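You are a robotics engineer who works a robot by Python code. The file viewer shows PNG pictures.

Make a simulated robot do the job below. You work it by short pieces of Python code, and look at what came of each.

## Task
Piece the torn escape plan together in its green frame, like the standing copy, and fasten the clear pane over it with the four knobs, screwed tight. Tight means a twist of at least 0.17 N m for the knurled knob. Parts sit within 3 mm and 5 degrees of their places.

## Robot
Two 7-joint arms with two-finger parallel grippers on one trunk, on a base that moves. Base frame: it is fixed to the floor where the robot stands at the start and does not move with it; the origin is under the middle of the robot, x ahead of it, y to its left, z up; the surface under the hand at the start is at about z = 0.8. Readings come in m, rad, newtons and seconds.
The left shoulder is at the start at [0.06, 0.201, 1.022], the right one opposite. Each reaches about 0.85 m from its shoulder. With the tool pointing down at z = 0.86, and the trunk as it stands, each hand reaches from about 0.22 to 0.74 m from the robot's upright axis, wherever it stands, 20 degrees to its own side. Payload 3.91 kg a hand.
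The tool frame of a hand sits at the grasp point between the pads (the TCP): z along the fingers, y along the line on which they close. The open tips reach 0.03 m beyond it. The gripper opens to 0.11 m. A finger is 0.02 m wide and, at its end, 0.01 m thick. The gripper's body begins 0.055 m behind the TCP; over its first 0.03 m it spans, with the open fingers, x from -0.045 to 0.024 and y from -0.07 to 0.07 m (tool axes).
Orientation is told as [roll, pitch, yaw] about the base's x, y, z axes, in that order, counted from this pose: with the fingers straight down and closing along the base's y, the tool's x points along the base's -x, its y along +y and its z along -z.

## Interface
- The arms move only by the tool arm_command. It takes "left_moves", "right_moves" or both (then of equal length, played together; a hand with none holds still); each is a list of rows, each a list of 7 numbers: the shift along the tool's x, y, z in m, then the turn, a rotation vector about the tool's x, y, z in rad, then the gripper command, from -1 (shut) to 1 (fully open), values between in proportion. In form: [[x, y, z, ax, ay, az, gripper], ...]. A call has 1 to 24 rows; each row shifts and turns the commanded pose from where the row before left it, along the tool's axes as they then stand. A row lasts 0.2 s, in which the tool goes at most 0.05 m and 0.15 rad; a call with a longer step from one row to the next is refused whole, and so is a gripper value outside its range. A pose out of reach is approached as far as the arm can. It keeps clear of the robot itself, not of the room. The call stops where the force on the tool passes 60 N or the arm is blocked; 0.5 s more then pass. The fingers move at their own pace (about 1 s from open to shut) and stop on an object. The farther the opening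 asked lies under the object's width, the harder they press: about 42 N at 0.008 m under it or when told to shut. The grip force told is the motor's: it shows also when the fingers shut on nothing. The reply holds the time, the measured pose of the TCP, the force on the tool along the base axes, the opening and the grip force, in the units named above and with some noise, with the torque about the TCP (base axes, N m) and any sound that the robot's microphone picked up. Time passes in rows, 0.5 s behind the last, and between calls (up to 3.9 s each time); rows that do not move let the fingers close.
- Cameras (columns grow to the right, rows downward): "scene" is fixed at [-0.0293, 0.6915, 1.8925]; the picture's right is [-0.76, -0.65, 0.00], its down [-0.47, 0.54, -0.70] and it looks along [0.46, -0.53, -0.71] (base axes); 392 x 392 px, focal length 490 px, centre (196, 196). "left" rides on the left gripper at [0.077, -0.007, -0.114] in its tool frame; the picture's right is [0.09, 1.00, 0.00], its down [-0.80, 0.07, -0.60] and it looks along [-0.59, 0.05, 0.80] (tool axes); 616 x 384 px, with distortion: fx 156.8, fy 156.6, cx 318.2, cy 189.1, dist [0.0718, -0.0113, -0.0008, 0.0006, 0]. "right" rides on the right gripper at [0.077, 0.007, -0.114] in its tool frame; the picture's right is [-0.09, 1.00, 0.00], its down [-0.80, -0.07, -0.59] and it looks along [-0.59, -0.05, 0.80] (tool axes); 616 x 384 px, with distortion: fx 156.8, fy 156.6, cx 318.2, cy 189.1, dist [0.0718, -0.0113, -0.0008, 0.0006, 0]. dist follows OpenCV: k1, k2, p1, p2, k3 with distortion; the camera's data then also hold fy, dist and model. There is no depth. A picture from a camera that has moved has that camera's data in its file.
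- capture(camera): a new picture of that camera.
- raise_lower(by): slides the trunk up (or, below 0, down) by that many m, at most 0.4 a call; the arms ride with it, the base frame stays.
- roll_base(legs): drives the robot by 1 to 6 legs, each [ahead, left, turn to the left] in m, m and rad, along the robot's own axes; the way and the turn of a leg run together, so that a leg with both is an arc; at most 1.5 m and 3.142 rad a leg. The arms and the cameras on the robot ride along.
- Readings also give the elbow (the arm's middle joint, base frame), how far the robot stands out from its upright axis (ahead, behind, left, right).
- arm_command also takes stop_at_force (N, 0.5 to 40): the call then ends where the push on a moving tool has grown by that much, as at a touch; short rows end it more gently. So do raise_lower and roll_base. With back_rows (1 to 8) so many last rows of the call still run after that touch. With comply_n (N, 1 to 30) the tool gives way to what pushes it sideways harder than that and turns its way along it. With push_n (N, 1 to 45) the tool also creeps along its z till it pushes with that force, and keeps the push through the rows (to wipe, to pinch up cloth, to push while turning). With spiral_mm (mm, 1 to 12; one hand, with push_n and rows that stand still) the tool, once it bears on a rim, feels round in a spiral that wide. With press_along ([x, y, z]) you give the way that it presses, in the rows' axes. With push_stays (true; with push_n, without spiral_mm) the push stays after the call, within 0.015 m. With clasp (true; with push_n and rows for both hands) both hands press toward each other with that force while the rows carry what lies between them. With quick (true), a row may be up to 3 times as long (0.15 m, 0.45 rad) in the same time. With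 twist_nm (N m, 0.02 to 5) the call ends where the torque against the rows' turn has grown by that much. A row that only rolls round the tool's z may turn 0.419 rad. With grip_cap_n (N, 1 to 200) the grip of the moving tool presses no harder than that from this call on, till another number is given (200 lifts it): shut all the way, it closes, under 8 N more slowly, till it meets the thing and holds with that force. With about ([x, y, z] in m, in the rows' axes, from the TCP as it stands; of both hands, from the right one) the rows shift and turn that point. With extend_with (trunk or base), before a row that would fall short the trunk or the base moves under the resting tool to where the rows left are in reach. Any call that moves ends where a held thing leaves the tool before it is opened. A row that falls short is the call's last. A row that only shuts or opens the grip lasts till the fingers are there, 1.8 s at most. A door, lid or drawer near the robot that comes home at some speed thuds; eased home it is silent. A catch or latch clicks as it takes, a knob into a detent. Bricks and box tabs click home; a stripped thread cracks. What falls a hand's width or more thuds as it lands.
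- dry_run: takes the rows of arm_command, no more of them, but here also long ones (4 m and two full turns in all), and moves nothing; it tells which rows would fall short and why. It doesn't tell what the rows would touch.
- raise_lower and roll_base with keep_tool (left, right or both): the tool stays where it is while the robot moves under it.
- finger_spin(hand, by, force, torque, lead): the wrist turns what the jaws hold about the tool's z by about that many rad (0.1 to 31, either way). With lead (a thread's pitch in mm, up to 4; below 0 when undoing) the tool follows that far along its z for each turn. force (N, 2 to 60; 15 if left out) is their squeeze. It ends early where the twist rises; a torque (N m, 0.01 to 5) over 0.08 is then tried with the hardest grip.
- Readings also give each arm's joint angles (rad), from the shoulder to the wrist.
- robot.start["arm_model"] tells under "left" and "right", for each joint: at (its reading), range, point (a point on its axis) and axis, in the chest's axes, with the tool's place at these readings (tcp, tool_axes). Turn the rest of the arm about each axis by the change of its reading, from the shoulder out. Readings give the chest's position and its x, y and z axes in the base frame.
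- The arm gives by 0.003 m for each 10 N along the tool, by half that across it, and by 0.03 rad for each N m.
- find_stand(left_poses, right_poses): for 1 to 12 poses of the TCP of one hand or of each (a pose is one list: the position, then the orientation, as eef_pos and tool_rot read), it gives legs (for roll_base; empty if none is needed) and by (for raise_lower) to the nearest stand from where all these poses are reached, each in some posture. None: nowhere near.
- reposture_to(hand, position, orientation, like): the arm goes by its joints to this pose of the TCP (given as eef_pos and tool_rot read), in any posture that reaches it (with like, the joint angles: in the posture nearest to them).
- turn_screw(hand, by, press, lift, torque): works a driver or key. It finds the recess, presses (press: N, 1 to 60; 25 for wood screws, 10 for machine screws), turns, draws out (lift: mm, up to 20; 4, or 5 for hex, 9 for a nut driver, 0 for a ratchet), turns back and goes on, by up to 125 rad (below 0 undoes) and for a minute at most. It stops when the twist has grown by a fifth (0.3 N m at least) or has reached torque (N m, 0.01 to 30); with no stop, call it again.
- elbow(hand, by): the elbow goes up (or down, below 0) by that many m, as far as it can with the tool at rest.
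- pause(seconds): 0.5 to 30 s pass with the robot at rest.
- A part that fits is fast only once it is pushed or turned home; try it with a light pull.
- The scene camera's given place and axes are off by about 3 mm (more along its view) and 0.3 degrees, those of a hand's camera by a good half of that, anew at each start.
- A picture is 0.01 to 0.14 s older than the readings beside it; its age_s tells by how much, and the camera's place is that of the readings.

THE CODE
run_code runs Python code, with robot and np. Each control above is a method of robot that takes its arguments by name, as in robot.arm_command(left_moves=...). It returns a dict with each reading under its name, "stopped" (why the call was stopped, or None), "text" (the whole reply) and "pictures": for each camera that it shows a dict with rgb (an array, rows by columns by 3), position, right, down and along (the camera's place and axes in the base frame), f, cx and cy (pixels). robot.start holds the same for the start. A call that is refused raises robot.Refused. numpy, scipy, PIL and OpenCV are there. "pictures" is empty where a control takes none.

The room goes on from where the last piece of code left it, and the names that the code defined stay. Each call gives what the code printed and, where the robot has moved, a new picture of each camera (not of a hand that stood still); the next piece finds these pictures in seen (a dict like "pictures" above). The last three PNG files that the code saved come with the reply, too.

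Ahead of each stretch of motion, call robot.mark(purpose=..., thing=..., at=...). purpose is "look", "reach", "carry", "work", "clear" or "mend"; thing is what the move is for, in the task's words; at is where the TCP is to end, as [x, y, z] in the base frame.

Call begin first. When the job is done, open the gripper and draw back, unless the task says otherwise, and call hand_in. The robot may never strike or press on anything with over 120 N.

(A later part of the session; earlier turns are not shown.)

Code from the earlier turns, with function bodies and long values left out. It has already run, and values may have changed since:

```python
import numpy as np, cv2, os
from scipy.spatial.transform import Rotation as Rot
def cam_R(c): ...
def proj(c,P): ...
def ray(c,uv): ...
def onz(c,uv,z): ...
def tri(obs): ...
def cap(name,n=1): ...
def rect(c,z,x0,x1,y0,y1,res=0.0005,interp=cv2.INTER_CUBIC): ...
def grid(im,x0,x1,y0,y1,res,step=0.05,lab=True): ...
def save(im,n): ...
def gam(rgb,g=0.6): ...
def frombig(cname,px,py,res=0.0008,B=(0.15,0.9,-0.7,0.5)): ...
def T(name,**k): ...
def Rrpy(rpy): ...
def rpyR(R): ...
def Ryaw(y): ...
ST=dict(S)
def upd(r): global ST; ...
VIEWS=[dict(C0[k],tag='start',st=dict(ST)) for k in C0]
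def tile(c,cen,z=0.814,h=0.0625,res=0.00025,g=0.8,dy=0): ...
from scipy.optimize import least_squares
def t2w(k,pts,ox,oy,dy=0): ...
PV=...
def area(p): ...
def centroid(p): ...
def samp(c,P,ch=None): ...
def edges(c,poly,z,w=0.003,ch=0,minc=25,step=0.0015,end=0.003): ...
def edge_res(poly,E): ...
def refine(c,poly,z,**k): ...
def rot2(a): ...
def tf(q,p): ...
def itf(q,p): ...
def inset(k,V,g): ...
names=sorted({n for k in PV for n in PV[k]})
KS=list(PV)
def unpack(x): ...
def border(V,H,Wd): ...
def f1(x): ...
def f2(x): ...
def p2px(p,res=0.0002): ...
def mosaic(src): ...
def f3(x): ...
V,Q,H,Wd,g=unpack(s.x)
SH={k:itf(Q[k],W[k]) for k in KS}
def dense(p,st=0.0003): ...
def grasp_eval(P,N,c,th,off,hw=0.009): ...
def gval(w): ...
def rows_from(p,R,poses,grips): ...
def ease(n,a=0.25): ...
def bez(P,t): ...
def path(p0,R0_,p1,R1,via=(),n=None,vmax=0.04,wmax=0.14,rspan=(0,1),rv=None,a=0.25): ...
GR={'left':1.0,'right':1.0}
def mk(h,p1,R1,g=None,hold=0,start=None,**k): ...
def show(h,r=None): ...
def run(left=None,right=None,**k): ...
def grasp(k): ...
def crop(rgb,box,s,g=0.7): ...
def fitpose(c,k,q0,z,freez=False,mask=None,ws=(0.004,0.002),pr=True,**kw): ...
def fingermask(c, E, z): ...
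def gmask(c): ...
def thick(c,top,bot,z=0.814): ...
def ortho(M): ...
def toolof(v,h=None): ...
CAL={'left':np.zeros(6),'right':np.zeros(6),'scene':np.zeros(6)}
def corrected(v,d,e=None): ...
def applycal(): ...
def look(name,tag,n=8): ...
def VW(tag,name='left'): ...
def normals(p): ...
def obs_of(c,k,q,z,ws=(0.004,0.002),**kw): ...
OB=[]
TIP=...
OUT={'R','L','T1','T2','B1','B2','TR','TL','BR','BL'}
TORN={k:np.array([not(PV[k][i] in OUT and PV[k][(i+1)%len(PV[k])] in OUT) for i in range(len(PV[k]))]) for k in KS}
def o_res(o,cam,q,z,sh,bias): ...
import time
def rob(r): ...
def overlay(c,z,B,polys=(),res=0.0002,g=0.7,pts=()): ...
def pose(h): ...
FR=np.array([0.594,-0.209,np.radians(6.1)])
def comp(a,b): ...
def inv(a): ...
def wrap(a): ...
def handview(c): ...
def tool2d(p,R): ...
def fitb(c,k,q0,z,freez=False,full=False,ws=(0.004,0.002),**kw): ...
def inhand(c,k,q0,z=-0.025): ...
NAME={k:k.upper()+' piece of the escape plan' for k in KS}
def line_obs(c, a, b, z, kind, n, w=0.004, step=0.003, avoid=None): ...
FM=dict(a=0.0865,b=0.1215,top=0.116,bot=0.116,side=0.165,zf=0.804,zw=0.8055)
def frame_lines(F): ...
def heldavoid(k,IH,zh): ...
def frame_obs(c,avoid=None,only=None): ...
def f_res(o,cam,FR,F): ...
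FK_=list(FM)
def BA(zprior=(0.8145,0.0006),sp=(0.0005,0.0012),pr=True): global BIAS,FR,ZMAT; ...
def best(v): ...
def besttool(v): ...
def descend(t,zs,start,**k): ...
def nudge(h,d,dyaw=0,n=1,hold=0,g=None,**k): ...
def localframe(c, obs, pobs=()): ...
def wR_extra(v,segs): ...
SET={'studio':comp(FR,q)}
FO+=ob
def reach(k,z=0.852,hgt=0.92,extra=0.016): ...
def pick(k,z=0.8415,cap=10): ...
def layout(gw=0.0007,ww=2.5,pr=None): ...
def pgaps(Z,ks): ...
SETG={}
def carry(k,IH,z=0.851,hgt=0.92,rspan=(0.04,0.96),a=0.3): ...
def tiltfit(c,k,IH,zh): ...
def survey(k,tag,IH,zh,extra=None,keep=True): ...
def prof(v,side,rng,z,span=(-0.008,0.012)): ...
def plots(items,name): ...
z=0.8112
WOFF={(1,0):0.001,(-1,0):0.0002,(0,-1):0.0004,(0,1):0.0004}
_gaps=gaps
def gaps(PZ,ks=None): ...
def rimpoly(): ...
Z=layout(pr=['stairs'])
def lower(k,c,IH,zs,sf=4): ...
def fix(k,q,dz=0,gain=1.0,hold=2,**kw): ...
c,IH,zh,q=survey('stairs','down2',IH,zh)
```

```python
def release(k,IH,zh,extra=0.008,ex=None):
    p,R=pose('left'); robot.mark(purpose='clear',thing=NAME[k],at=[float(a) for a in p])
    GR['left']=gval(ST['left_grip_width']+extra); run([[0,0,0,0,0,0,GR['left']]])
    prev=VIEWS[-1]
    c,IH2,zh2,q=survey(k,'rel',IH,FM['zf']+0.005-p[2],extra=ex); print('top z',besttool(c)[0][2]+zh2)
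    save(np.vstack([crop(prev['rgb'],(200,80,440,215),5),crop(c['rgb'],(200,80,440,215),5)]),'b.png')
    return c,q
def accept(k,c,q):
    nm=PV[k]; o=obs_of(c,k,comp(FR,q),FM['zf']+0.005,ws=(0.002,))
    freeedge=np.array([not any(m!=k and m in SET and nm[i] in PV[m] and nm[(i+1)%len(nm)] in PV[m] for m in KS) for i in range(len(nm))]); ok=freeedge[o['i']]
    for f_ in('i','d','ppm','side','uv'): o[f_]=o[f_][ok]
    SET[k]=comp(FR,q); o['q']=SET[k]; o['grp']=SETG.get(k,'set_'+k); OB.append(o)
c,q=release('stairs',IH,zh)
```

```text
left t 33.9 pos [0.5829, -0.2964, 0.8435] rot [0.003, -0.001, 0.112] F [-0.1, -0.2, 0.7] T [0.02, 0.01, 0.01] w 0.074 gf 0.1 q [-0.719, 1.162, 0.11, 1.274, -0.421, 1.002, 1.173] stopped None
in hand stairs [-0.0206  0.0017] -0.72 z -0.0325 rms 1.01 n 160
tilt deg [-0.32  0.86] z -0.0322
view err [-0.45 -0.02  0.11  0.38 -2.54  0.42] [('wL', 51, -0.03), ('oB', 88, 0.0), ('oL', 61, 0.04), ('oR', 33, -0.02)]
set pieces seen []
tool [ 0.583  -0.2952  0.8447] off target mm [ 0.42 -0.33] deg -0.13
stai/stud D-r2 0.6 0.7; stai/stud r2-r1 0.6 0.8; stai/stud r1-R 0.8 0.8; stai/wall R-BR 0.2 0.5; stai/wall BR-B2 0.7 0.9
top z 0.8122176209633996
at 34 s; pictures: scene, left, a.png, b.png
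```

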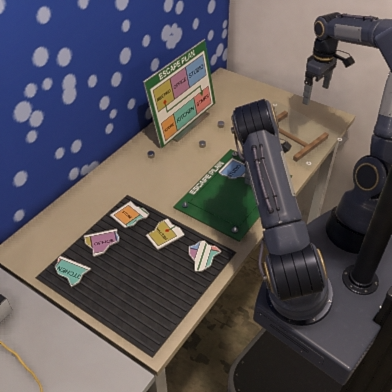

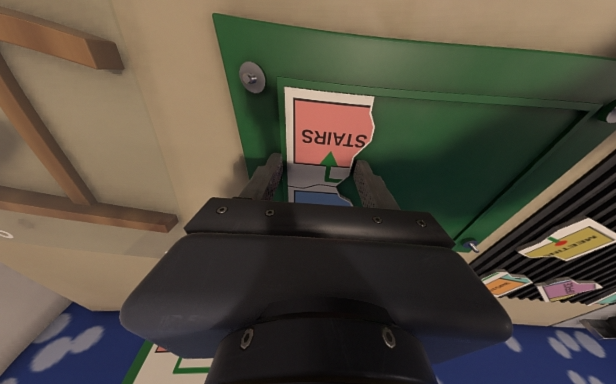

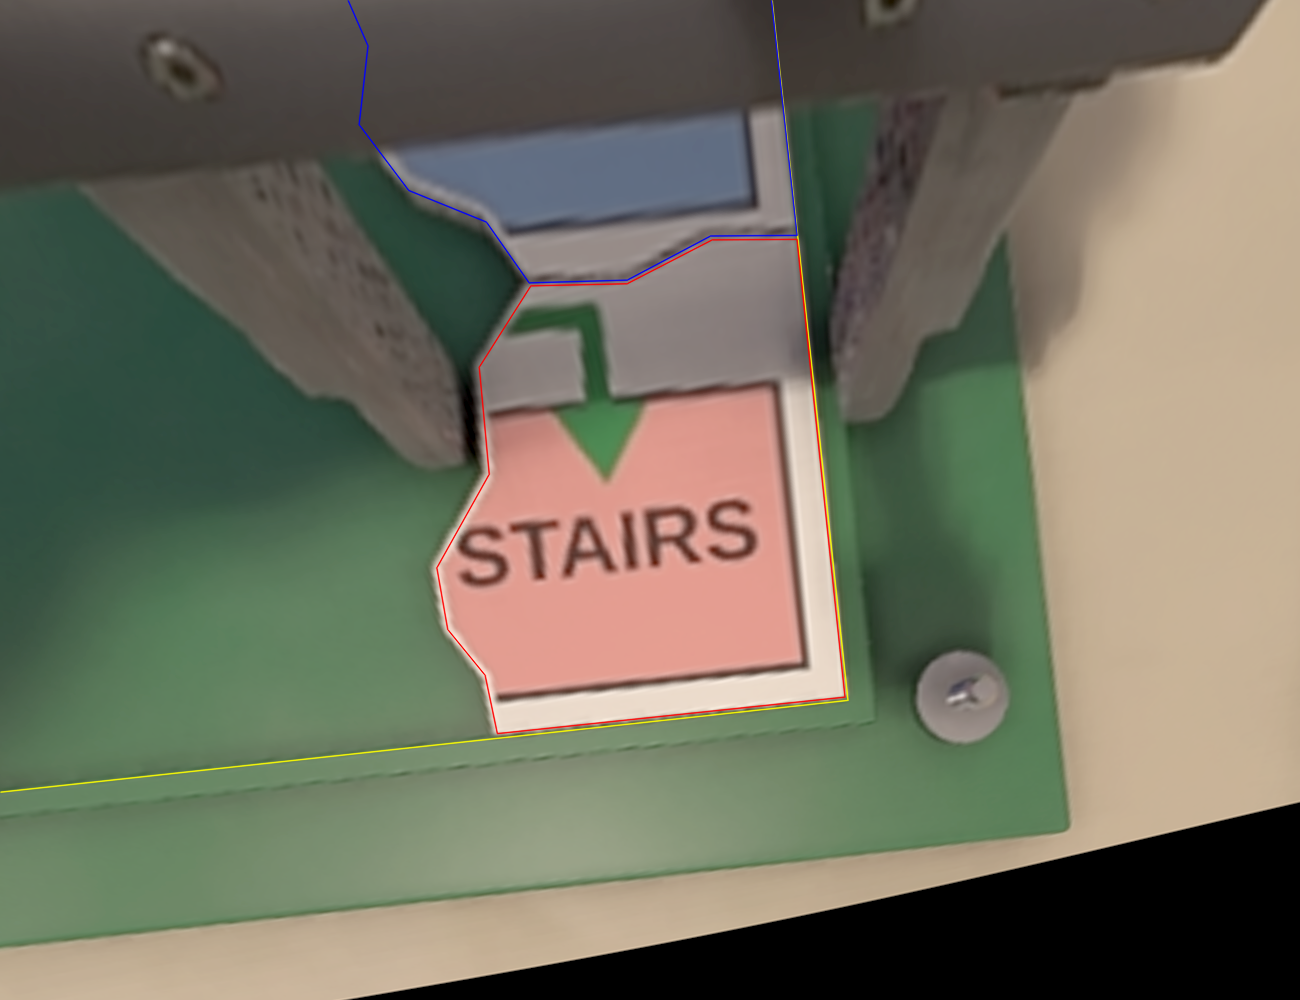

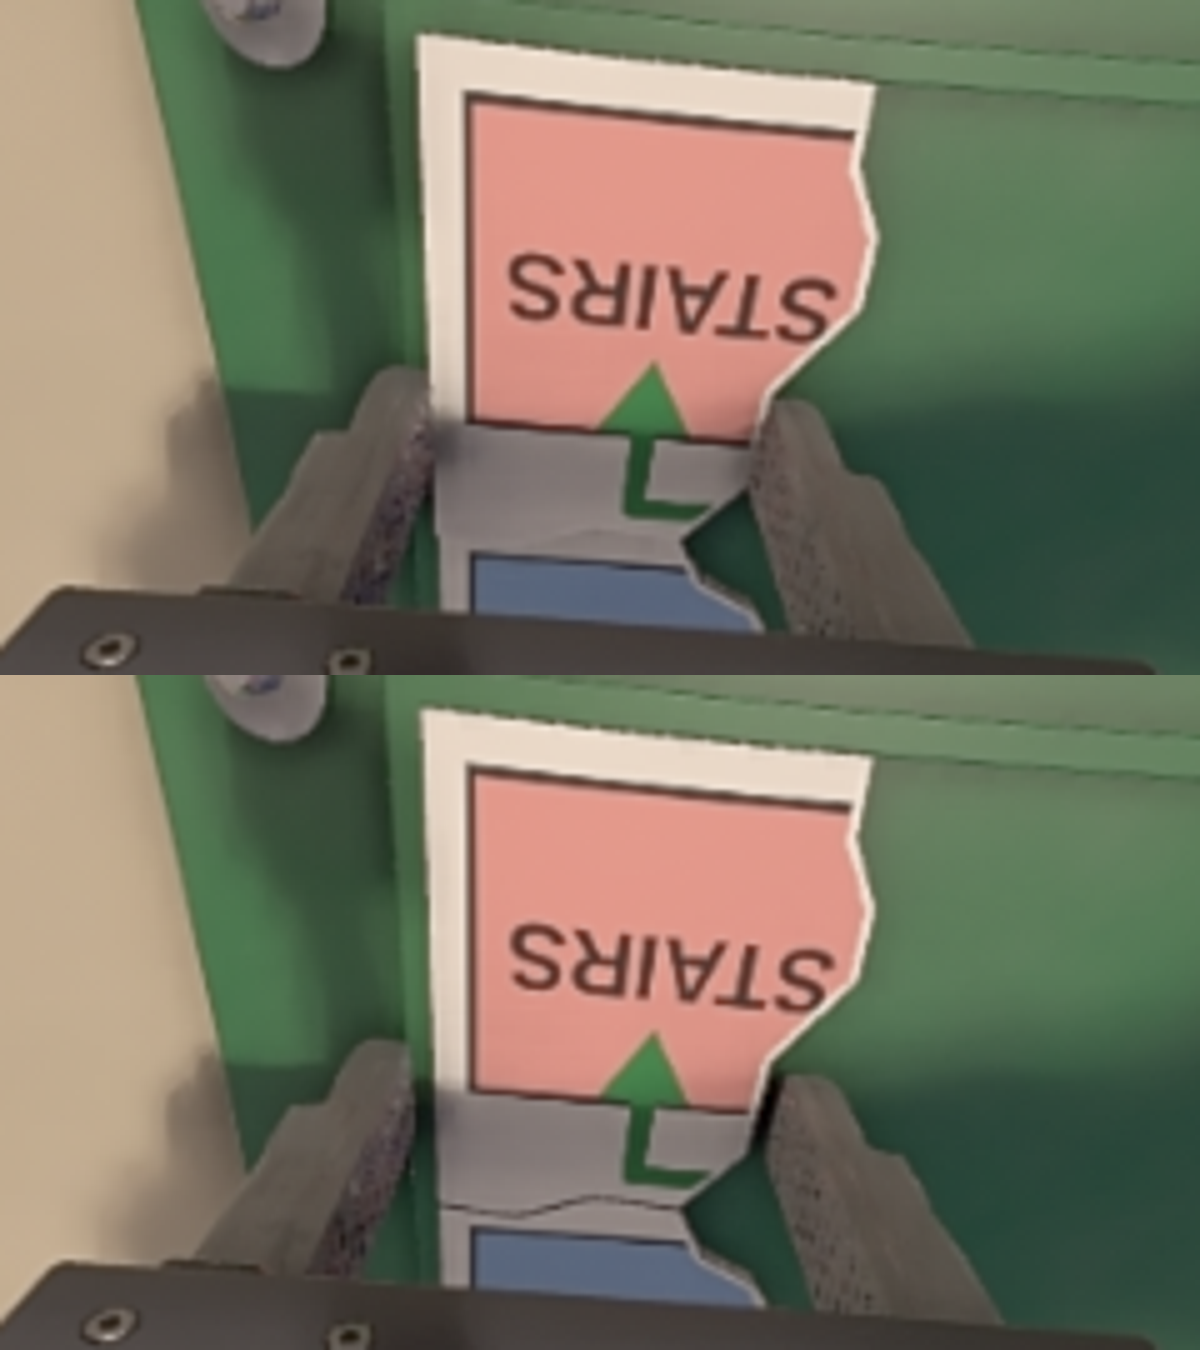

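```python
accept('stairs',c,q)
c=reach('store')
BA(zprior=(0.8130,0.0008),pr=False)
def showgrasp(k,c):
    m,y,g=grasp(k); print(m.round(4),round(np.degrees(y),1),'w %.4f ang %.1f'%(g['w'],g['ang']),np.round(g['fl'],4),'com %.4f'%g['com'],besttool(c)[0].round(4))
    pads=[(tf(np.r_[m,y],np.array([(-.01,s*g['w']/2),(.01,s*g['w']/2),(.01,s*(g['w']/2+.008)),(-.01,s*(g['w']/2+.008))])),(0,255,255)) for s in(1,-1)]
    B=(m[0]-.07,m[0]+.07,m[1]-.08,m[1]+.08)
    save(overlay(best(c),ZMAT,B,[(tf(Q[k],SH[k]),(255,0,0))]+pads,0.00018),'a.png')
showgrasp('store',c)
```

```text
15 every row is in reach
left t 37.1 pos [0.7476, 0.0821, 0.8496] rot [-0.005, 0.001, -0.103] F [0.2, -0.8, -0.4] T [0.01, 0.05, 0.01] w 0.102 gf 0.0 q [0.049, 0.915, 0.112, 1.243, -0.504, 1.052, 0.194] stopped None
err [ 0.0009  0.0004 -0.0019] [-0.0052  0.0004 -0.102 ] -0.09862069027035325
meeting 83 [ 0.9 -0.7] -0.08
store 127 [ 0.2 -0.4] 0.58
office 112 [ 0.4 -0.6] -0.05
kitchen 111 [ 0.1 -0.8] 0.08
cal [-0.76  0.25  0.34 -0.   -1.16 -1.5 ] +- [0.14 0.25 0.32 0.46 0.52 0.6 ] z 0.8124 +- 0.0004 bias [0.37 0.14 0.18] cost 716.4 6013
FR [ 0.5938 -0.2058] 6.18 [0.2  0.22 0.69] {'a': (0.0846, 0.1), 'b': (0.1202, 0.3), 'top': (0.1174, 0.1), 'bot': (0.1165, 0.1), 'side': (0.1644, 0.2), 'zf': (0.8071, 0.4), 'zw': (0.8099, 0.5), 'zt': (0.8012, 0.6)}
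[0.7476 0.0817] -6.0 w 0.0861 ang 3.0 [0.0177 0.0176] com 0.0098 [0.7483 0.0827 0.8508]
at 37 s; pictures: scene, left, a.png
```

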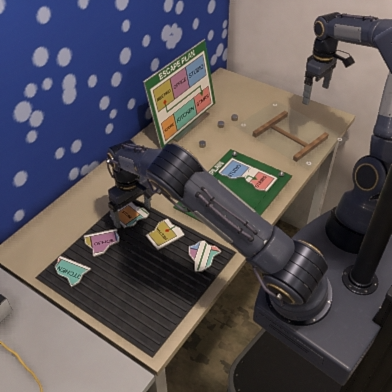

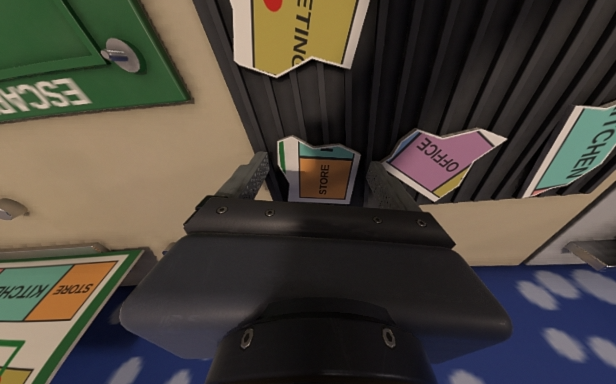

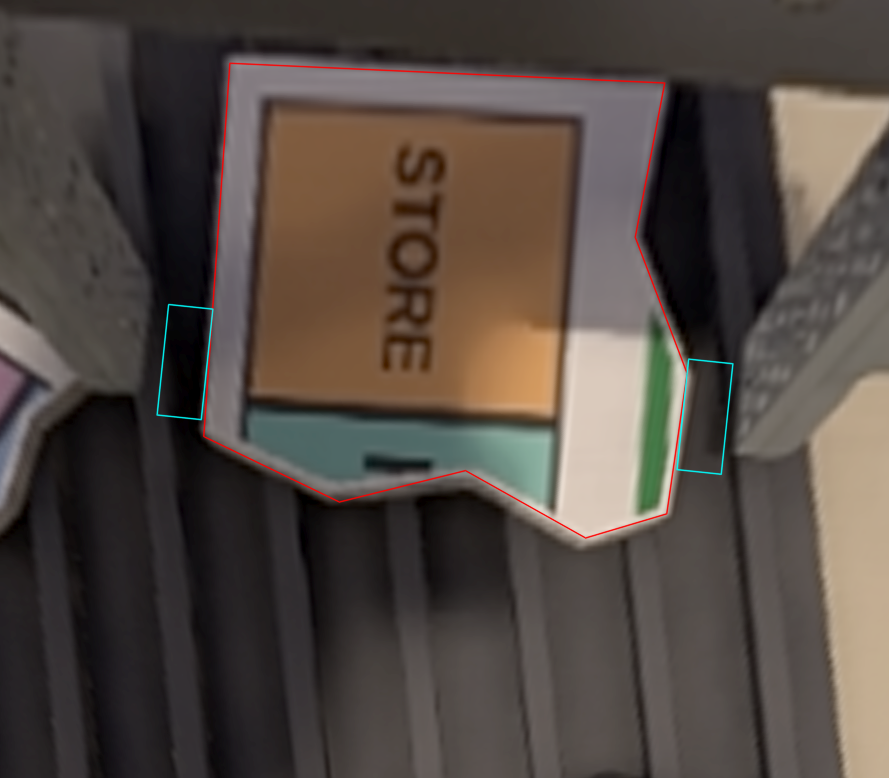

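```python
GR['left']=gval(0.098)
IH,zh=pick('store',z=0.842)
def addgrip(k):
    c=VW('grip_'+k); o=obs_of(c,k,comp(tool2d(*toolof(c)),IH),ZMAT); o['grp']='grip_'+k; OB.append(o)
    for j in KS:
        if j==k or j in SET or fingermask(c,np.c_[np.zeros(len(SH[j])),tf(Q[j],SH[j])],ZMAT).mean()<0.45: continue
        o=obs_of(c,j,Q[j],ZMAT); o['grp']='mat_'+j; OB.append(o)
addgrip('store')
# drop the coarse far views of pieces that have now been seen from close
OB[:]=[o for o in OB if not(o['v']['tag']=='base1' and o['k'] in('store','office','kitchen'))]
BA(zprior=(0.8130,0.0008),pr=False); Z=layout(pr=['store'])
IH,zh=inhand(VW('grip_store'),'store',IH,zh)
```

```text
w 0.08610263584948077 ang 2.991215494864504
left t 39.3 pos [0.7464, 0.0809, 0.8425] rot [0.003, 0.003, -0.099] F [-0.4, -0.4, -0.2] T [-0.02, -0.01, 0.01] w 0.0854 gf 6.3 q [0.045, 0.925, 0.103, 1.253, -0.513, 1.033, 0.204] stopped None
err [-0.0004  0.0001  0.0005] [ 0.0036  0.0018 -0.0992] -0.10471953375526555
in hand store [0.0182 0.0021] -88.07 z -0.0299 rms 1.08 n 87
cal [-0.77  0.28  0.3   0.25 -1.11 -1.74] +- [0.14 0.25 0.32 0.46 0.51 0.6 ] z 0.8123 +- 0.0004 bias [0.26 0.22 0.17] cost 779.3 6111
FR [ 0.5938 -0.2058] 6.19 [0.2  0.21 0.69] {'a': (0.0847, 0.1), 'b': (0.1202, 0.3), 'top': (0.1175, 0.1), 'bot': (0.1166, 0.1), 'side': (0.1644, 0.2), 'zf': (0.807, 0.4), 'zw': (0.8098, 0.5), 'zt': (0.8013, 0.6)}
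mean gap 1.00
cent/stor F-A 1.3 1.0; meet/stor A-l2 1.0 1.0; meet/stor l2-l1 1.1 1.3; meet/stor l1-L 1.0 1.1; stor/wall BL-L 0.3 0.8; stor/wall B1-BL 0.7 0.6; kitc/stor B1-bf1 0.4 0.4; kitc/stor bf1-bf2 -0.7 0.6; kitc/stor bf2-F 1.8 1.7
in hand store [0.0189 0.0023] -88.33 z -0.0302 rms 0.82 n 86
at 39 s; pictures: scene, left, a.png
```

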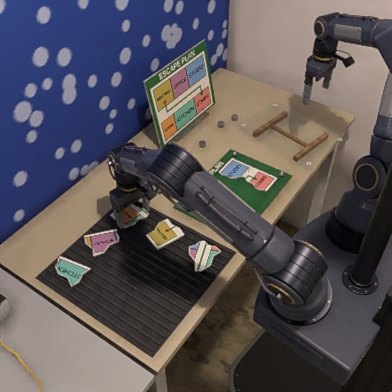

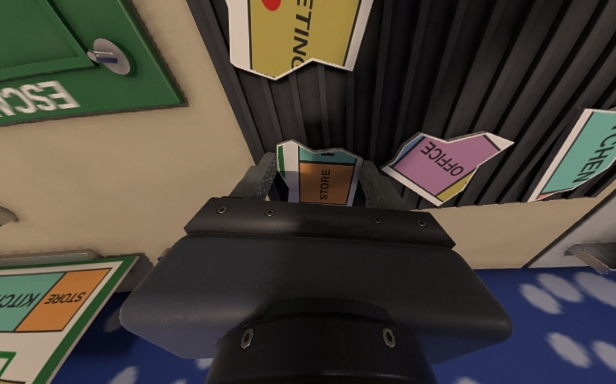

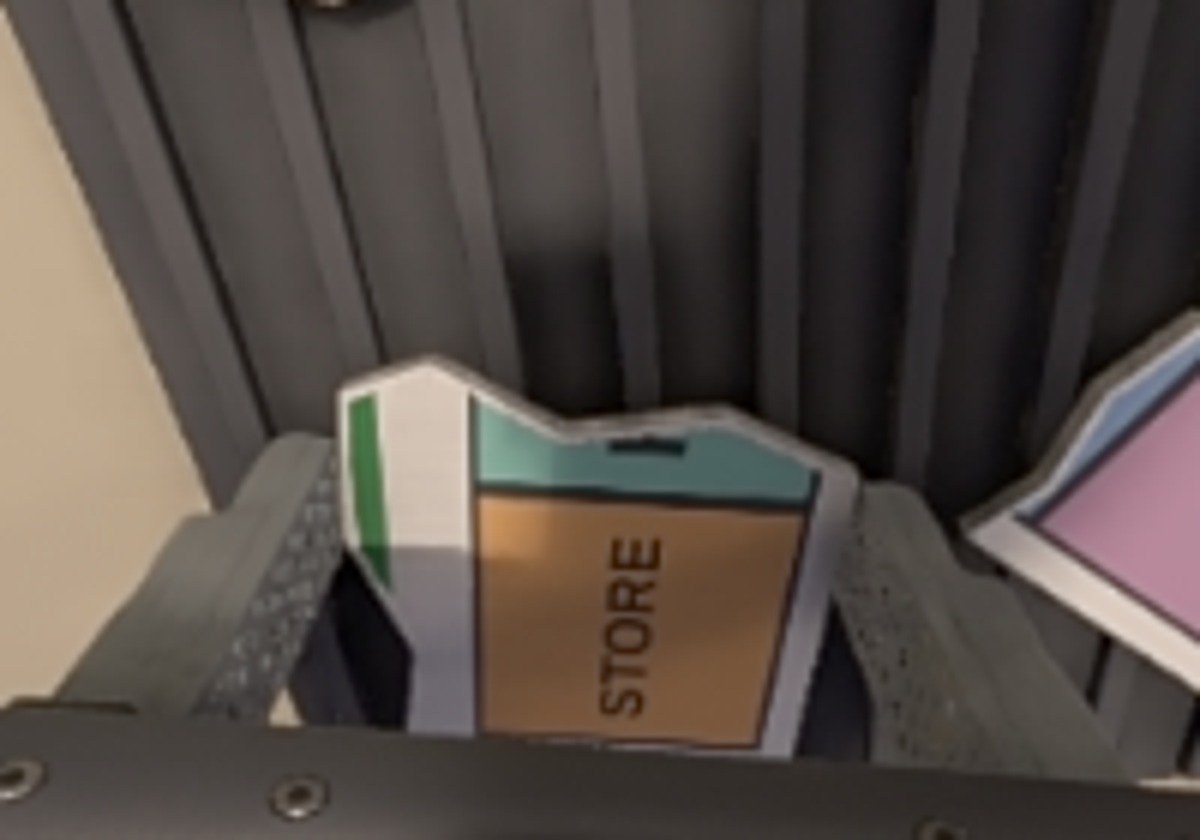

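```python
from scipy.special import ndtr
PL=dict(xT=0.0772,xU=0.0137,xL=-0.021,xB=-0.0772,xG=-0.0037,yL=0.1123,yR=-0.1123,yMO=0.0415,yOS=-0.030,ySK=0.0585,yKS=-0.039,yG1=0.079,yG2=-0.079)
SEG={'xT':[(-.110,-.033),(-.027,.038),(.045,.110)],'xU':[(-.110,-.033),(-.027,.038),(.045,.073),(.085,.110)],'xL':[(-.110,-.092),(-.066,-.042),(-.036,.055),(.062,.110)],'xB':[(-.110,-.042),(-.036,.055),(.062,.110)],
 'xG':[(-.074,.074)],'yL':[(.017,.075),(-.075,-.024)],'yR':[(.017,.075),(-.075,-.024)],'yMO':[(.017,.075)],'yOS':[(.017,.075)],'ySK':[(-.075,-.024)],'yKS':[(-.075,-.024)],'yG1':[(.001,.011)],'yG2':[(-.018,-.008)]}
PLK=list(PL); ISX=np.array([k[0]=='x' for k in PLK])
def line_pts(k):
    out=[]; poly=(SH[k]*1000).astype(np.float32)
    for li,n in enumerate(PLK):
        for a,b in SEG[n]:
            for s in np.arange(a+0.001,b-0.0009,0.003):
                p=(PL[n],s) if n[0]=='x' else (s,PL[n])
                if cv2.pointPolygonTest(poly,(p[0]*1000,p[1]*1000),True)>(6.5 if 'G' in n else 4.5): out.append((li,*p))
    return np.array(out)
def print_obs(c,k,q,z,hide=None):
    LP=line_pts(k); res=[]
    for li,px,py in LP:
        n=PLK[int(li)]; nn=rot2(q[2])@(np.array([1.,0]) if n[0]=='x' else np.array([0,1.])); tt=np.array([-nn[1],nn[0]]); p=tf(q,np.array([px,py])); G='G' in n
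        w=0.0052 if G else 0.0034
        if not fingermask(c,np.array([[0,*(p-nn*w*.6)],[0,*(p+nn*w*.6)]]),z).all(): continue
        uv=proj(c,np.r_[p,z])
        if hide is not None and cv2.pointPolygonTest(hide,tuple(map(float,uv)),True)>-7: continue
        Jn=(proj(c,np.r_[p+nn*1e-4,z])-uv)*1e4; Jt=(proj(c,np.r_[p+tt*1e-4,z])-uv)*1e4; ppm=abs(Jn[0]*Jt[1]-Jn[1]*Jt[0])/np.linalg.norm(Jt)
        if ppm<560: continue
        ts=np.arange(-w,w+1e-9,0.0002); v=np.mean([samp(c,np.c_[p+tt*e+ts[:,None]*nn,np.full(len(ts),z)],0 if G else None) for e in(-0.001,0,0.001)],0)
        if np.isnan(v).any(): continue
        sg=0.55/ppm; hw=0.002 if G else 0.0005; t0=np.arange(-0.0018,0.00181,0.00005)[:,None]
        a=ndtr((ts-t0+hw)/sg); b=ndtr((ts-t0-hw)/sg); A=np.stack([1-a,a-b,b],-1)
        co=np.linalg.solve(A.transpose(0,2,1)@A,(A.transpose(0,2,1)@v)[...,None]); e=(((A@co)[...,0]-v)**2).mean(1); co=co[...,0]
        e[co[:,1]>0.8*np.minimum(co[:,0],co[:,2])]=1e9; j=np.argmin(e)
        if j in(0,len(e)-1) or np.sqrt(e[j])>0.09*co[j,[0,2]].max(): continue
        res.append((li,*proj(c,np.r_[p+nn*t0[j,0],z]),ppm))
    res=np.array(res).reshape(-1,4)
    return dict(li=res[:,0].astype(int),ld=ray(c,res[:,1:3])@cam_R(c).T,lppm=res[:,3])
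def l_res(o,cam,q,z,pl):
    d=o['ld']@cam_R(cam); P=itf(q,(cam['position']+d*((z-cam['position'][2])/d[:,2])[:,None])[:,:2])
    return (np.where(ISX[o['li']],P[:,0],P[:,1])-pl[o['li']])*o['lppm']/0.2
def o_res(o,cam,q,z,sh,bias,pl=None):
    d=o['d']@cam_R(cam); P=cam['position']+d*((z-cam['position'][2])/d[:,2])[:,None]
    r=edge_res(tf(q,sh),np.c_[o['i'],P[:,:2]])*o['ppm']
    r=r-np.where(TORN[o['k']][o['i']],bias[0],bias[1])-bias[2]*o['side']*np.exp(-o['side']**2/4)
    r=r/(0.17+0.35*np.minimum(o['side'],1.5))*np.sqrt(np.minimum(1,o['ppm']*0.0015/4))
    if 'li' in o: r=np.r_[r,l_res(o,cam,q,z,np.array([PL[k] for k in PLK]) if pl is None else pl)]
    return r
def zof(o): return FM['zf']+0.005 if o['grp'].startswith('set') else ZMAT
def shapes(V,g):
    out={}
    for k in KS:
        p=np.array([V[n] for n in PV[k]]); N=normals(p); C=(N*p).sum(1)-g*TORN[k]
        out[k]=np.linalg.solve(np.stack([np.roll(N,1,0),N],1),np.stack([np.roll(C,1),C],1)[...,None])[...,0]
    return out
V={n:np.mean([SH[k][PV[k].index(n)] for k in KS if n in PV[k]],0) for n in names}; V0={n:V[n].copy() for n in V}; HWG=np.array([0.084,0.1195,0.0004])
def BA(zprior=(0.8128,0.0008),sp=(0.0006,0.0013),pr=False):
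    global BIAS,ZMAT,FR,HWG
    for o in OB:
        if 'li' not in o: o.update(print_obs(best(o['v']),o['k'],o['q'],zof(o),hide=o['v'].get('_hp') if not o['v']['tag'].endswith(o['k']) else None))
    grps=sorted({o['grp'] for o in OB}); x=[*CAL['left'],ZMAT,*BIAS,*FR,*[FM[k] for k in FK_]]; ix={}
    for g_ in grps: ix[g_]=len(x); x+=list([o for o in OB if o['grp']==g_][-1]['q'])
    iv=len(x); x+=list(np.concatenate([V[n] for n in names])); ih=len(x); x+=list(HWG); ip=len(x); x+=[PL[k] for k in PLK]
    vs={id(o['v']):o['v'] for o in OB+FO}; v0=np.concatenate([V0[n] for n in names])
    for i,v in vs.items(): ix[i]=len(x); x+=list(v.get('e',np.zeros(6)))
    def f(x):
        r=[x[:3]/0.0015,x[3:6]/0.003,x[7:10]/0.3]; cams={i:corrected(v,x[:6],x[ix[i]:ix[i]+6]) for i,v in vs.items()}
        Vx={n:x[iv+2*i:iv+2*i+2] for i,n in enumerate(names)}; sh=shapes(Vx,x[ih+2]); F=dict(zip(FK_,x[13:13+len(FK_)])); pl=x[ip:ip+len(PLK)]
        for o in OB: r.append(rob(1.3*o_res(o,cams[id(o['v'])],x[ix[o['grp']]:ix[o['grp']]+3],F['zf']+0.005 if o['grp'].startswith('set') else x[6],sh[o['k']],x[7:10],pl)))
        for o in FO:
            e,mpp=f_res(o,cams[id(o['v'])],x[10:13],F); r.append(rob(e/(0.25*mpp))*min(1,np.sqrt(12/len(e))))
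        r.append((x[iv:ih]-v0)/0.003); r.append(np.array(border(Vx,x[ih],x[ih+1]))/2e-5); r.append([(pl[0]+pl[3])/1e-4,(pl[5]+pl[6])/1e-4])
        for i in vs: r+= [x[ix[i]:ix[i]+3]/sp[0],x[ix[i]+3:ix[i]+6]/sp[1]]
        v=OB[0]['v']; p,R=toolof(v); r.append((proj(corrected(v,x[:6]),p+np.array(TIP['left'][0])@R.T)-TIP['left'][1]).ravel()/np.tile([0.3,0.6],4))
        r.append([(x[6]-zprior[0])/zprior[1],(F['zw']-F['zf']-0.002)/0.0004,(F['zt']-0.8)/0.002,(F['b']-0.1215)/0.005])
        return np.concatenate(r)
    s=least_squares(f,np.array(x),x_scale='jac',max_nfev=8); x=s.x
    sd=np.sqrt(np.diag(np.linalg.pinv(s.jac.T@s.jac)))
    print('cal',(x[:6]*1000).round(2),'z %.4f +- %.4f'%(x[6],sd[6]),'bias',x[7:10].round(2),'cost',s.cost.round(1),len(s.fun))
    CAL['left']=x[:6].copy(); applycal(); BIAS=x[7:10].copy(); ZMAT=x[6]; FR=x[10:13].copy(); FM.update(zip(FK_,x[13:13+len(FK_)]))
    V.update({n:x[iv+2*i:iv+2*i+2].copy() for i,n in enumerate(names)}); HWG=x[ih:ih+3].copy(); PL.update(zip(PLK,x[ip:ip+len(PLK)])); SH.update(shapes(V,HWG[2]))
    print('FR',FR[:2].round(4),np.degrees(FR[2]).round(2),{k:round(float(FM[k]),4) for k in FK_},'sheet',(HWG*2000).round(2))
    for k in KS:
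        if 'mat_'+k in ix: Q[k]=x[ix['mat_'+k]:ix['mat_'+k]+3].copy()
    for o in OB: o['q']=x[ix[o['grp']]:ix[o['grp']]+3].copy()
    for i,v in vs.items():
        v['e']=x[ix[i]:ix[i]+6].copy()
        if pr: print(v['tag'],(v['e']*1000).round(2))
t0=time.time(); BA(); print(time.time()-t0,{k:round(float(v)*1000,1) for k,v in PL.items()},np.bincount(np.concatenate([o['li'] for o in OB])))
for o in OB: o.pop('li')
BA(pr=True); print(time.time()-t0,{k:round(float(v)*1000,1) for k,v in PL.items()},np.bincount(np.concatenate([o['li'] for o in OB])))
print([(o['k'],o['v']['tag'],len(o['li']),float(np.sqrt(np.mean(l_res(o,best(o['v']),o['q'],zof(o),np.array([PL[k] for k in PLK]))**2)).round(2))) for o in OB if len(o['li'])])
src={}
for k,t in dict(studio='low_studio',stairs='low_stairs',store='low_store',centre='base1',meeting='low_stairs',office='grip_store',kitchen='grip_studio').items(): src[k]=(best(VW(t)),Q[k],SH[k],ZMAT)
save(gam(mosaic(src),0.75),'a.png')
Z=layout(pr=KS); print({k:(v*1000).round(1) for k,v in Z.items()})
```

```text
cal [-0.81  0.25  0.4   0.22 -0.95 -1.69] z 0.8124 +- 0.0004 bias [0.26 0.25 0.16] cost 1081.1 6980
FR [ 0.5938 -0.2057] 6.19 {'a': 0.0846, 'b': 0.1202, 'top': 0.1174, 'bot': 0.1165, 'side': 0.1645, 'zf': 0.8068, 'zw': 0.8097, 'zt': 0.8015} sheet [169.13 240.04   1.23]
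8.48698353767395 {'xT': 77.5, 'xU': 14.3, 'xL': -21.1, 'xB': -77.6, 'xG': -3.4, 'yL': 112.8, 'yR': -112.9, 'yMO': 41.4, 'yOS': -29.3, 'ySK': 58.5, 'yKS': -38.8, 'yG1': 79.9, 'yG2': 13369281553.9} [179 128  93 223  37  29 168  29   6  21  12   2]
code33:74: RuntimeWarning: invalid value encountered in sqrt
  sd=np.sqrt(np.diag(np.linalg.pinv(s.jac.T@s.jac)))
cal [-0.82  0.26  0.41  0.25 -0.93 -1.7 ] z 0.8124 +- 0.0004 bias [0.25 0.25 0.15] cost 1079.0 6962
FR [ 0.5938 -0.2057] 6.19 {'a': 0.0846, 'b': 0.1202, 'top': 0.1174, 'bot': 0.1165, 'side': 0.1645, 'zf': 0.8068, 'zw': 0.8097, 'zt': 0.8015} sheet [169.13 240.06   1.23]
start [ 1.28  0.42 -0.56 -1.61  1.97 -0.48]
base1 [ 0.45  0.53  0.08 -0.85  0.02  0.93]
pre_studio [-0.39 -1.24  0.12  1.82  0.11  0.31]
low_studio [-0.01 -0.57 -0.53  0.61 -0.57 -1.08]
grip_studio [-0.56  0.01 -0.77  1.17  0.67  0.35]
rel_studio [-0.23  0.25  0.91 -1.07  0.59 -0.38]
low_stairs [-0.09  0.03 -0.25  0.59  0.9  -1.51]
rel_stairs [-0.26 -0.13  0.31 -0.28 -1.48  0.37]
low_store [ 0.64 -0.16 -0.25 -0.69 -0.53 -0.14]
grip_store [-0.76 -0.44 -0.52 -0.28 -1.14  1.08]
hover_studio [-0.21 -0.56 -0.    0.81 -0.32 -0.65]
touch_studio [-0.29 -0.1  -0.07  0.7   0.35 -0.43]
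down_studio [-0.15 -0.19 -0.14  0.54  0.12 -0.92]
hover_stairs [ 1.36  0.48  0.89 -0.24  1.14  1.26]
down_stairs [-0.33  0.38 -0.64  0.19 -0.04  0.62]
down2_stairs [-0.22 -0.07  0.26 -0.16 -1.59  0.22]
17.0638210773468 {'xT': 77.5, 'xU': 14.3, 'xL': -21.1, 'xB': -77.6, 'xG': -3.4, 'yL': 112.8, 'yR': -112.9, 'yMO': 41.2, 'yOS': -29.4, 'ySK': 58.2, 'yKS': -39.0, 'yG1': 79.9, 'yG2': -1042898467974.1} [179 119  94 229  38  35 167  26   6   4  10   2]
[('studio', 'base1', 41, 0.23), ('stairs', 'base1', 19, 0.39), ('centre', 'base1', 78, 0.21), ('studio', 'pre_studio', 53, 0.39), ('stairs', 'pre_studio', 26, 0.39), ('office', 'pre_studio', 9, 1.26), ('kitchen', 'pre_studio', 28, 0.45), ('studio', 'low_studio', 53, 0.42), ('stairs', 'low_studio', 24, 0.23), ('kitchen', 'low_studio', 28, 0.29), ('stairs', 'grip_studio', 25, 0.22), ('kitchen', 'grip_studio', 28, 0.28), ('studio', 'grip_studio', 51, 0.37), ('studio', 'rel_studio', 53, 0.46), ('stairs', 'low_stairs', 47, 0.47), ('meeting', 'low_stairs', 53, 0.33), ('stairs', 'rel_stairs', 47, 0.32), ('meeting', 'low_store', 17, 0.2), ('store', 'low_store', 53, 0.47), ('office', 'low_store', 24, 0.19), ('kitchen', 'low_store', 30, 0.22), ('store', 'grip_store', 35, 0.69), ('meeting', 'grip_store', 16, 0.46), ('office', 'grip_store', 41, 0.25), ('kitchen', 'grip_store', 30, 0.16)]
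mean gap 1.05
stud/wall T2-TR 1.5 1.8; stud/wall TR-R -0.1 0.1; stai/stud D-r2 0.0 0.0; stai/stud r2-r1 0.1 0.1; stai/stud r1-R 0.0 0.0; stai/wall R-BR 0.0 0.3; stai/wall BR-B2 0.7 0.9; cent/stud C-cd1 1.0 1.0; cent/stud cd1-cd2 0.7 0.7; cent/stud cd2-D 1.0 1.0; cent/stai D-de1 1.1 1.1; cent/stai de1-de2 1.4 1.4; cent/stai de2-E 1.1 1.0; cent/kitc E-ef1 0.9 1.0; cent/kitc ef1-ef2 0.9 1.0; cent/kitc ef2-F 1.0 1.0; cent/stor F-A 1.1 1.1; cent/offi A-ac1 1.2 1.2; cent/offi ac1-ac2 1.1 1.1; cent/offi ac2-C 1.2 1.2; meet/offi T1-ta1 1.4 1.4; meet/offi ta1-ta2 1.3 1.3; meet/offi ta2-A 1.4 1.3; meet/stor A-l2 1.1 1.1; meet/stor l2-l1 1.1 1.1; meet/stor l1-L 1.1 1.1; meet/wall L-TL 0.8 0.8; meet/wall TL-T1 0.7 0.7; stor/wall BL-L 0.8 0.8; stor/wall B1-BL 0.7 0.7; offi/wall T1-T2 0.7 0.9; offi/stud T2-tc1 1.5 1.5; offi/stud tc1-tc2 1.1 1.1; offi/stud tc2-C 1.4 1.4; kitc/wall B2-B1 0.7 0.7; kitc/stor B1-bf1 1.2 1.2; kitc/stor bf1-bf2 1.2 1.2; kitc/stor bf2-F 1.2 1.2; kitc/stai E-be2 1.3 1.3; kitc/stai be2-be1 1.3 1.3; kitc/stai be1-B2 1.2 1.2
{'studio': array([-0.4, -0.4, -3.1]), 'stairs': array([ 0.8, -0.5, -2.8]), 'centre': array([ 0.2, -0.3, -1.1]), 'meeting': array([ 0.3, -0.3,  0. ]), 'store': array([ 0.5, -0.3, -0.1]), 'office': array([ 0.2, -0.4, -1.2]), 'kitchen': array([ 0.5, -0.2,  0.5])}
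at 39 s; pictures: a.png
```

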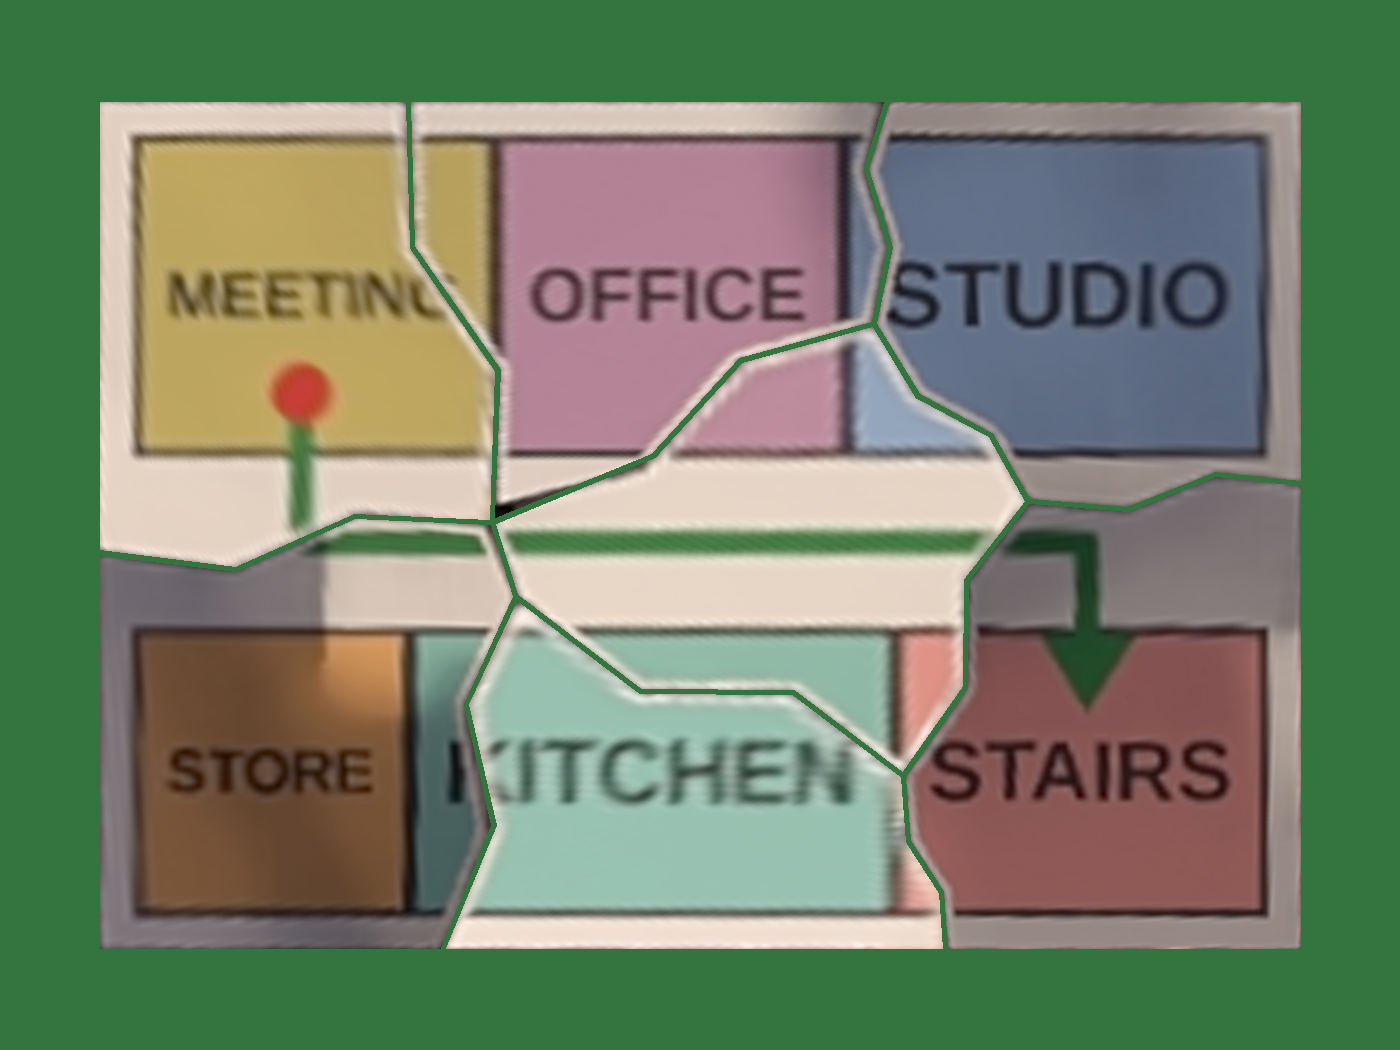

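```python
PL['yG2']=-0.0775; SEG['yG2']=[]; PLK.remove('yG2'); ISX=np.array([k[0]=='x' for k in PLK])
PV['centre']=['C','cd1','cd2','D','de1','de2','E','ef1','ef2','F','A','A2','ac1','ac2']; PV['meeting']=['T1','ta1','ta2','A2','A','l2','l1','L','TL']; PV['office']=['T1','T2','tc1','tc2','C','ac2','ac1','A2','ta2','ta1']
V['A2']=V['A']+[0.003,-0.0004]; names=sorted(V); V0={n:V[n].copy() for n in V}
TORN={k:np.array([not(PV[k][i] in OUT and PV[k][(i+1)%len(PV[k])] in OUT) for i in range(len(PV[k]))]) for k in KS}
def shapes(V,g):
    out={}
    for k in KS:
        p=np.array([V[n] for n in PV[k]]); N=normals(p); A=np.stack([np.roll(N,1,0),N],1); d=-g*TORN[k]; b=np.stack([np.roll(d,1),d],1)[...,None]; At=A.transpose(0,2,1)
        out[k]=p+np.linalg.solve(At@A+1e-4*np.eye(2),At@b)[...,0]
    return out
SH.update(shapes(V,HWG[2]))
for i,o in enumerate(OB):
    if o['k'] in('centre','meeting','office','store','kitchen'):
        n=obs_of(best(o['v']),o['k'],o['q'],ZMAT,ws=(0.0025,)); n.update(v=o['v'],grp=o['grp'],q=o['q']); OB[i]=n
BA(); print(V['A'],V['A2'],V['ac1'])
def fitb(c,k,q0,z,freez=False,ws=(0.002,),**kw):
    q=np.array(q0,float)
    for it in range(2):
        o=obs_of(c,k,q,z,ws=(0.0035,0.002) if it==0 else (0.0018,),**kw)
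        if it==0: q=o['q']
        o.update(print_obs(c,k,q,z))
        s=least_squares(lambda x:rob(1.5*o_res(o,c,x[:3],x[3] if freez else z,SH[k],BIAS)),np.r_[q,z] if freez else q,x_scale=0.001)
        q=s.x[:3]; z=s.x[3] if freez else z
    o['q']=q; o['z']=z; o['rms']=np.sqrt(np.mean(s.fun**2)); return o
def tiltfit(c,k,IH,zh):
    v=handview(c); o=fitb(v,k,IH,zh); cen=np.r_[tf(IH,centroid(SH[k])),zh]
    def f(x):
        M=Rot.from_rotvec([x[4],x[5],0]).as_matrix().T
        w=dict(v,position=cen+M@(v['position']-cen),right=M@v['right'],down=M@v['down'],along=M@v['along'])
        return rob(1.5*o_res(o,w,x[:3],x[3],SH[k],BIAS))
    s=least_squares(f,np.r_[IH,zh,0,0],x_scale=0.001); print('tilt deg',np.degrees(s.x[4:]).round(2),'z %.4f'%s.x[3])
IH,zh=inhand(VW('grip_store'),'store',IH,zh); tiltfit(VW('grip_store'),'store',IH,zh)
Z=layout(gw=0.0006,pr=['store'])
carry('store',IH,z=0.8495)
c,IH,zh,q=survey('store','hover',IH,zh)
```

```text
cal [-0.82  0.36  0.43  0.65 -0.84 -1.93] z 0.8123 +- 0.0004 bias [0.25 0.22 0.28] cost 653.2 6980
FR [ 0.5938 -0.2058] 6.2 {'a': 0.0846, 'b': 0.1202, 'top': 0.1174, 'bot': 0.1165, 'side': 0.1645, 'zf': 0.8069, 'zw': 0.8098, 'zt': 0.8013} sheet [169.1  239.34   1.16]
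[3.58336298e-07 4.24649703e-02] [0.00390989 0.04090283] [0.01115381 0.01218733]
in hand store [0.0181 0.002 ] -88.1 z -0.0298 rms 0.67 n 87
tilt deg [-0.07 -0.16] z -0.0298
mean gap 1.27
cent/stor F-A 1.5 1.5; meet/stor A-l2 1.3 1.3; meet/stor l2-l1 1.2 1.2; meet/stor l1-L 1.3 1.3; stor/wall BL-L 0.7 0.8; stor/wall B1-BL 0.6 0.6; kitc/stor B1-bf1 1.6 1.5; kitc/stor bf1-bf2 1.5 1.5; kitc/stor bf2-F 1.5 1.5
[ 0.54575953 -0.14783667  0.8495    ] 94.27804875694594 99.96000868631802 18 every row is in reach
left t 43.1 pos [0.5432, -0.1472, 0.8486] rot [-0.001, 0.001, 1.641] F [0.7, 0.0, 0.0] T [0.0, 0.04, -0.01] w 0.0854 gf 6.5 q [-0.787, 0.845, -0.241, 1.831, -0.169, 0.688, 2.395] stopped None
err [-0.0022  0.0005 -0.0008] [-8.00e-04  7.00e-04  1.64e+00] 1.6454623631644538
in hand store [0.0176 0.002 ] -88.2 z -0.0297 rms 0.71 n 90
tilt deg [-0.1  -0.57] z -0.0298
view err [-0.   -0.49  0.67 -0.36 -1.28 -1.95] [('wT', 47, 0.42), ('wB', 31, 0.1), ('oT', 53, -0.26), ('oB', 37, -0.04)]
set pieces seen []
tool [ 0.544  -0.1474  0.848 ] off target mm [-1.53  0.14] deg -0.43
stor/wall BL-L 0.3 0.9; stor/wall B1-BL -1.2 -0.6
at 43 s; pictures: scene, left, a.png
```

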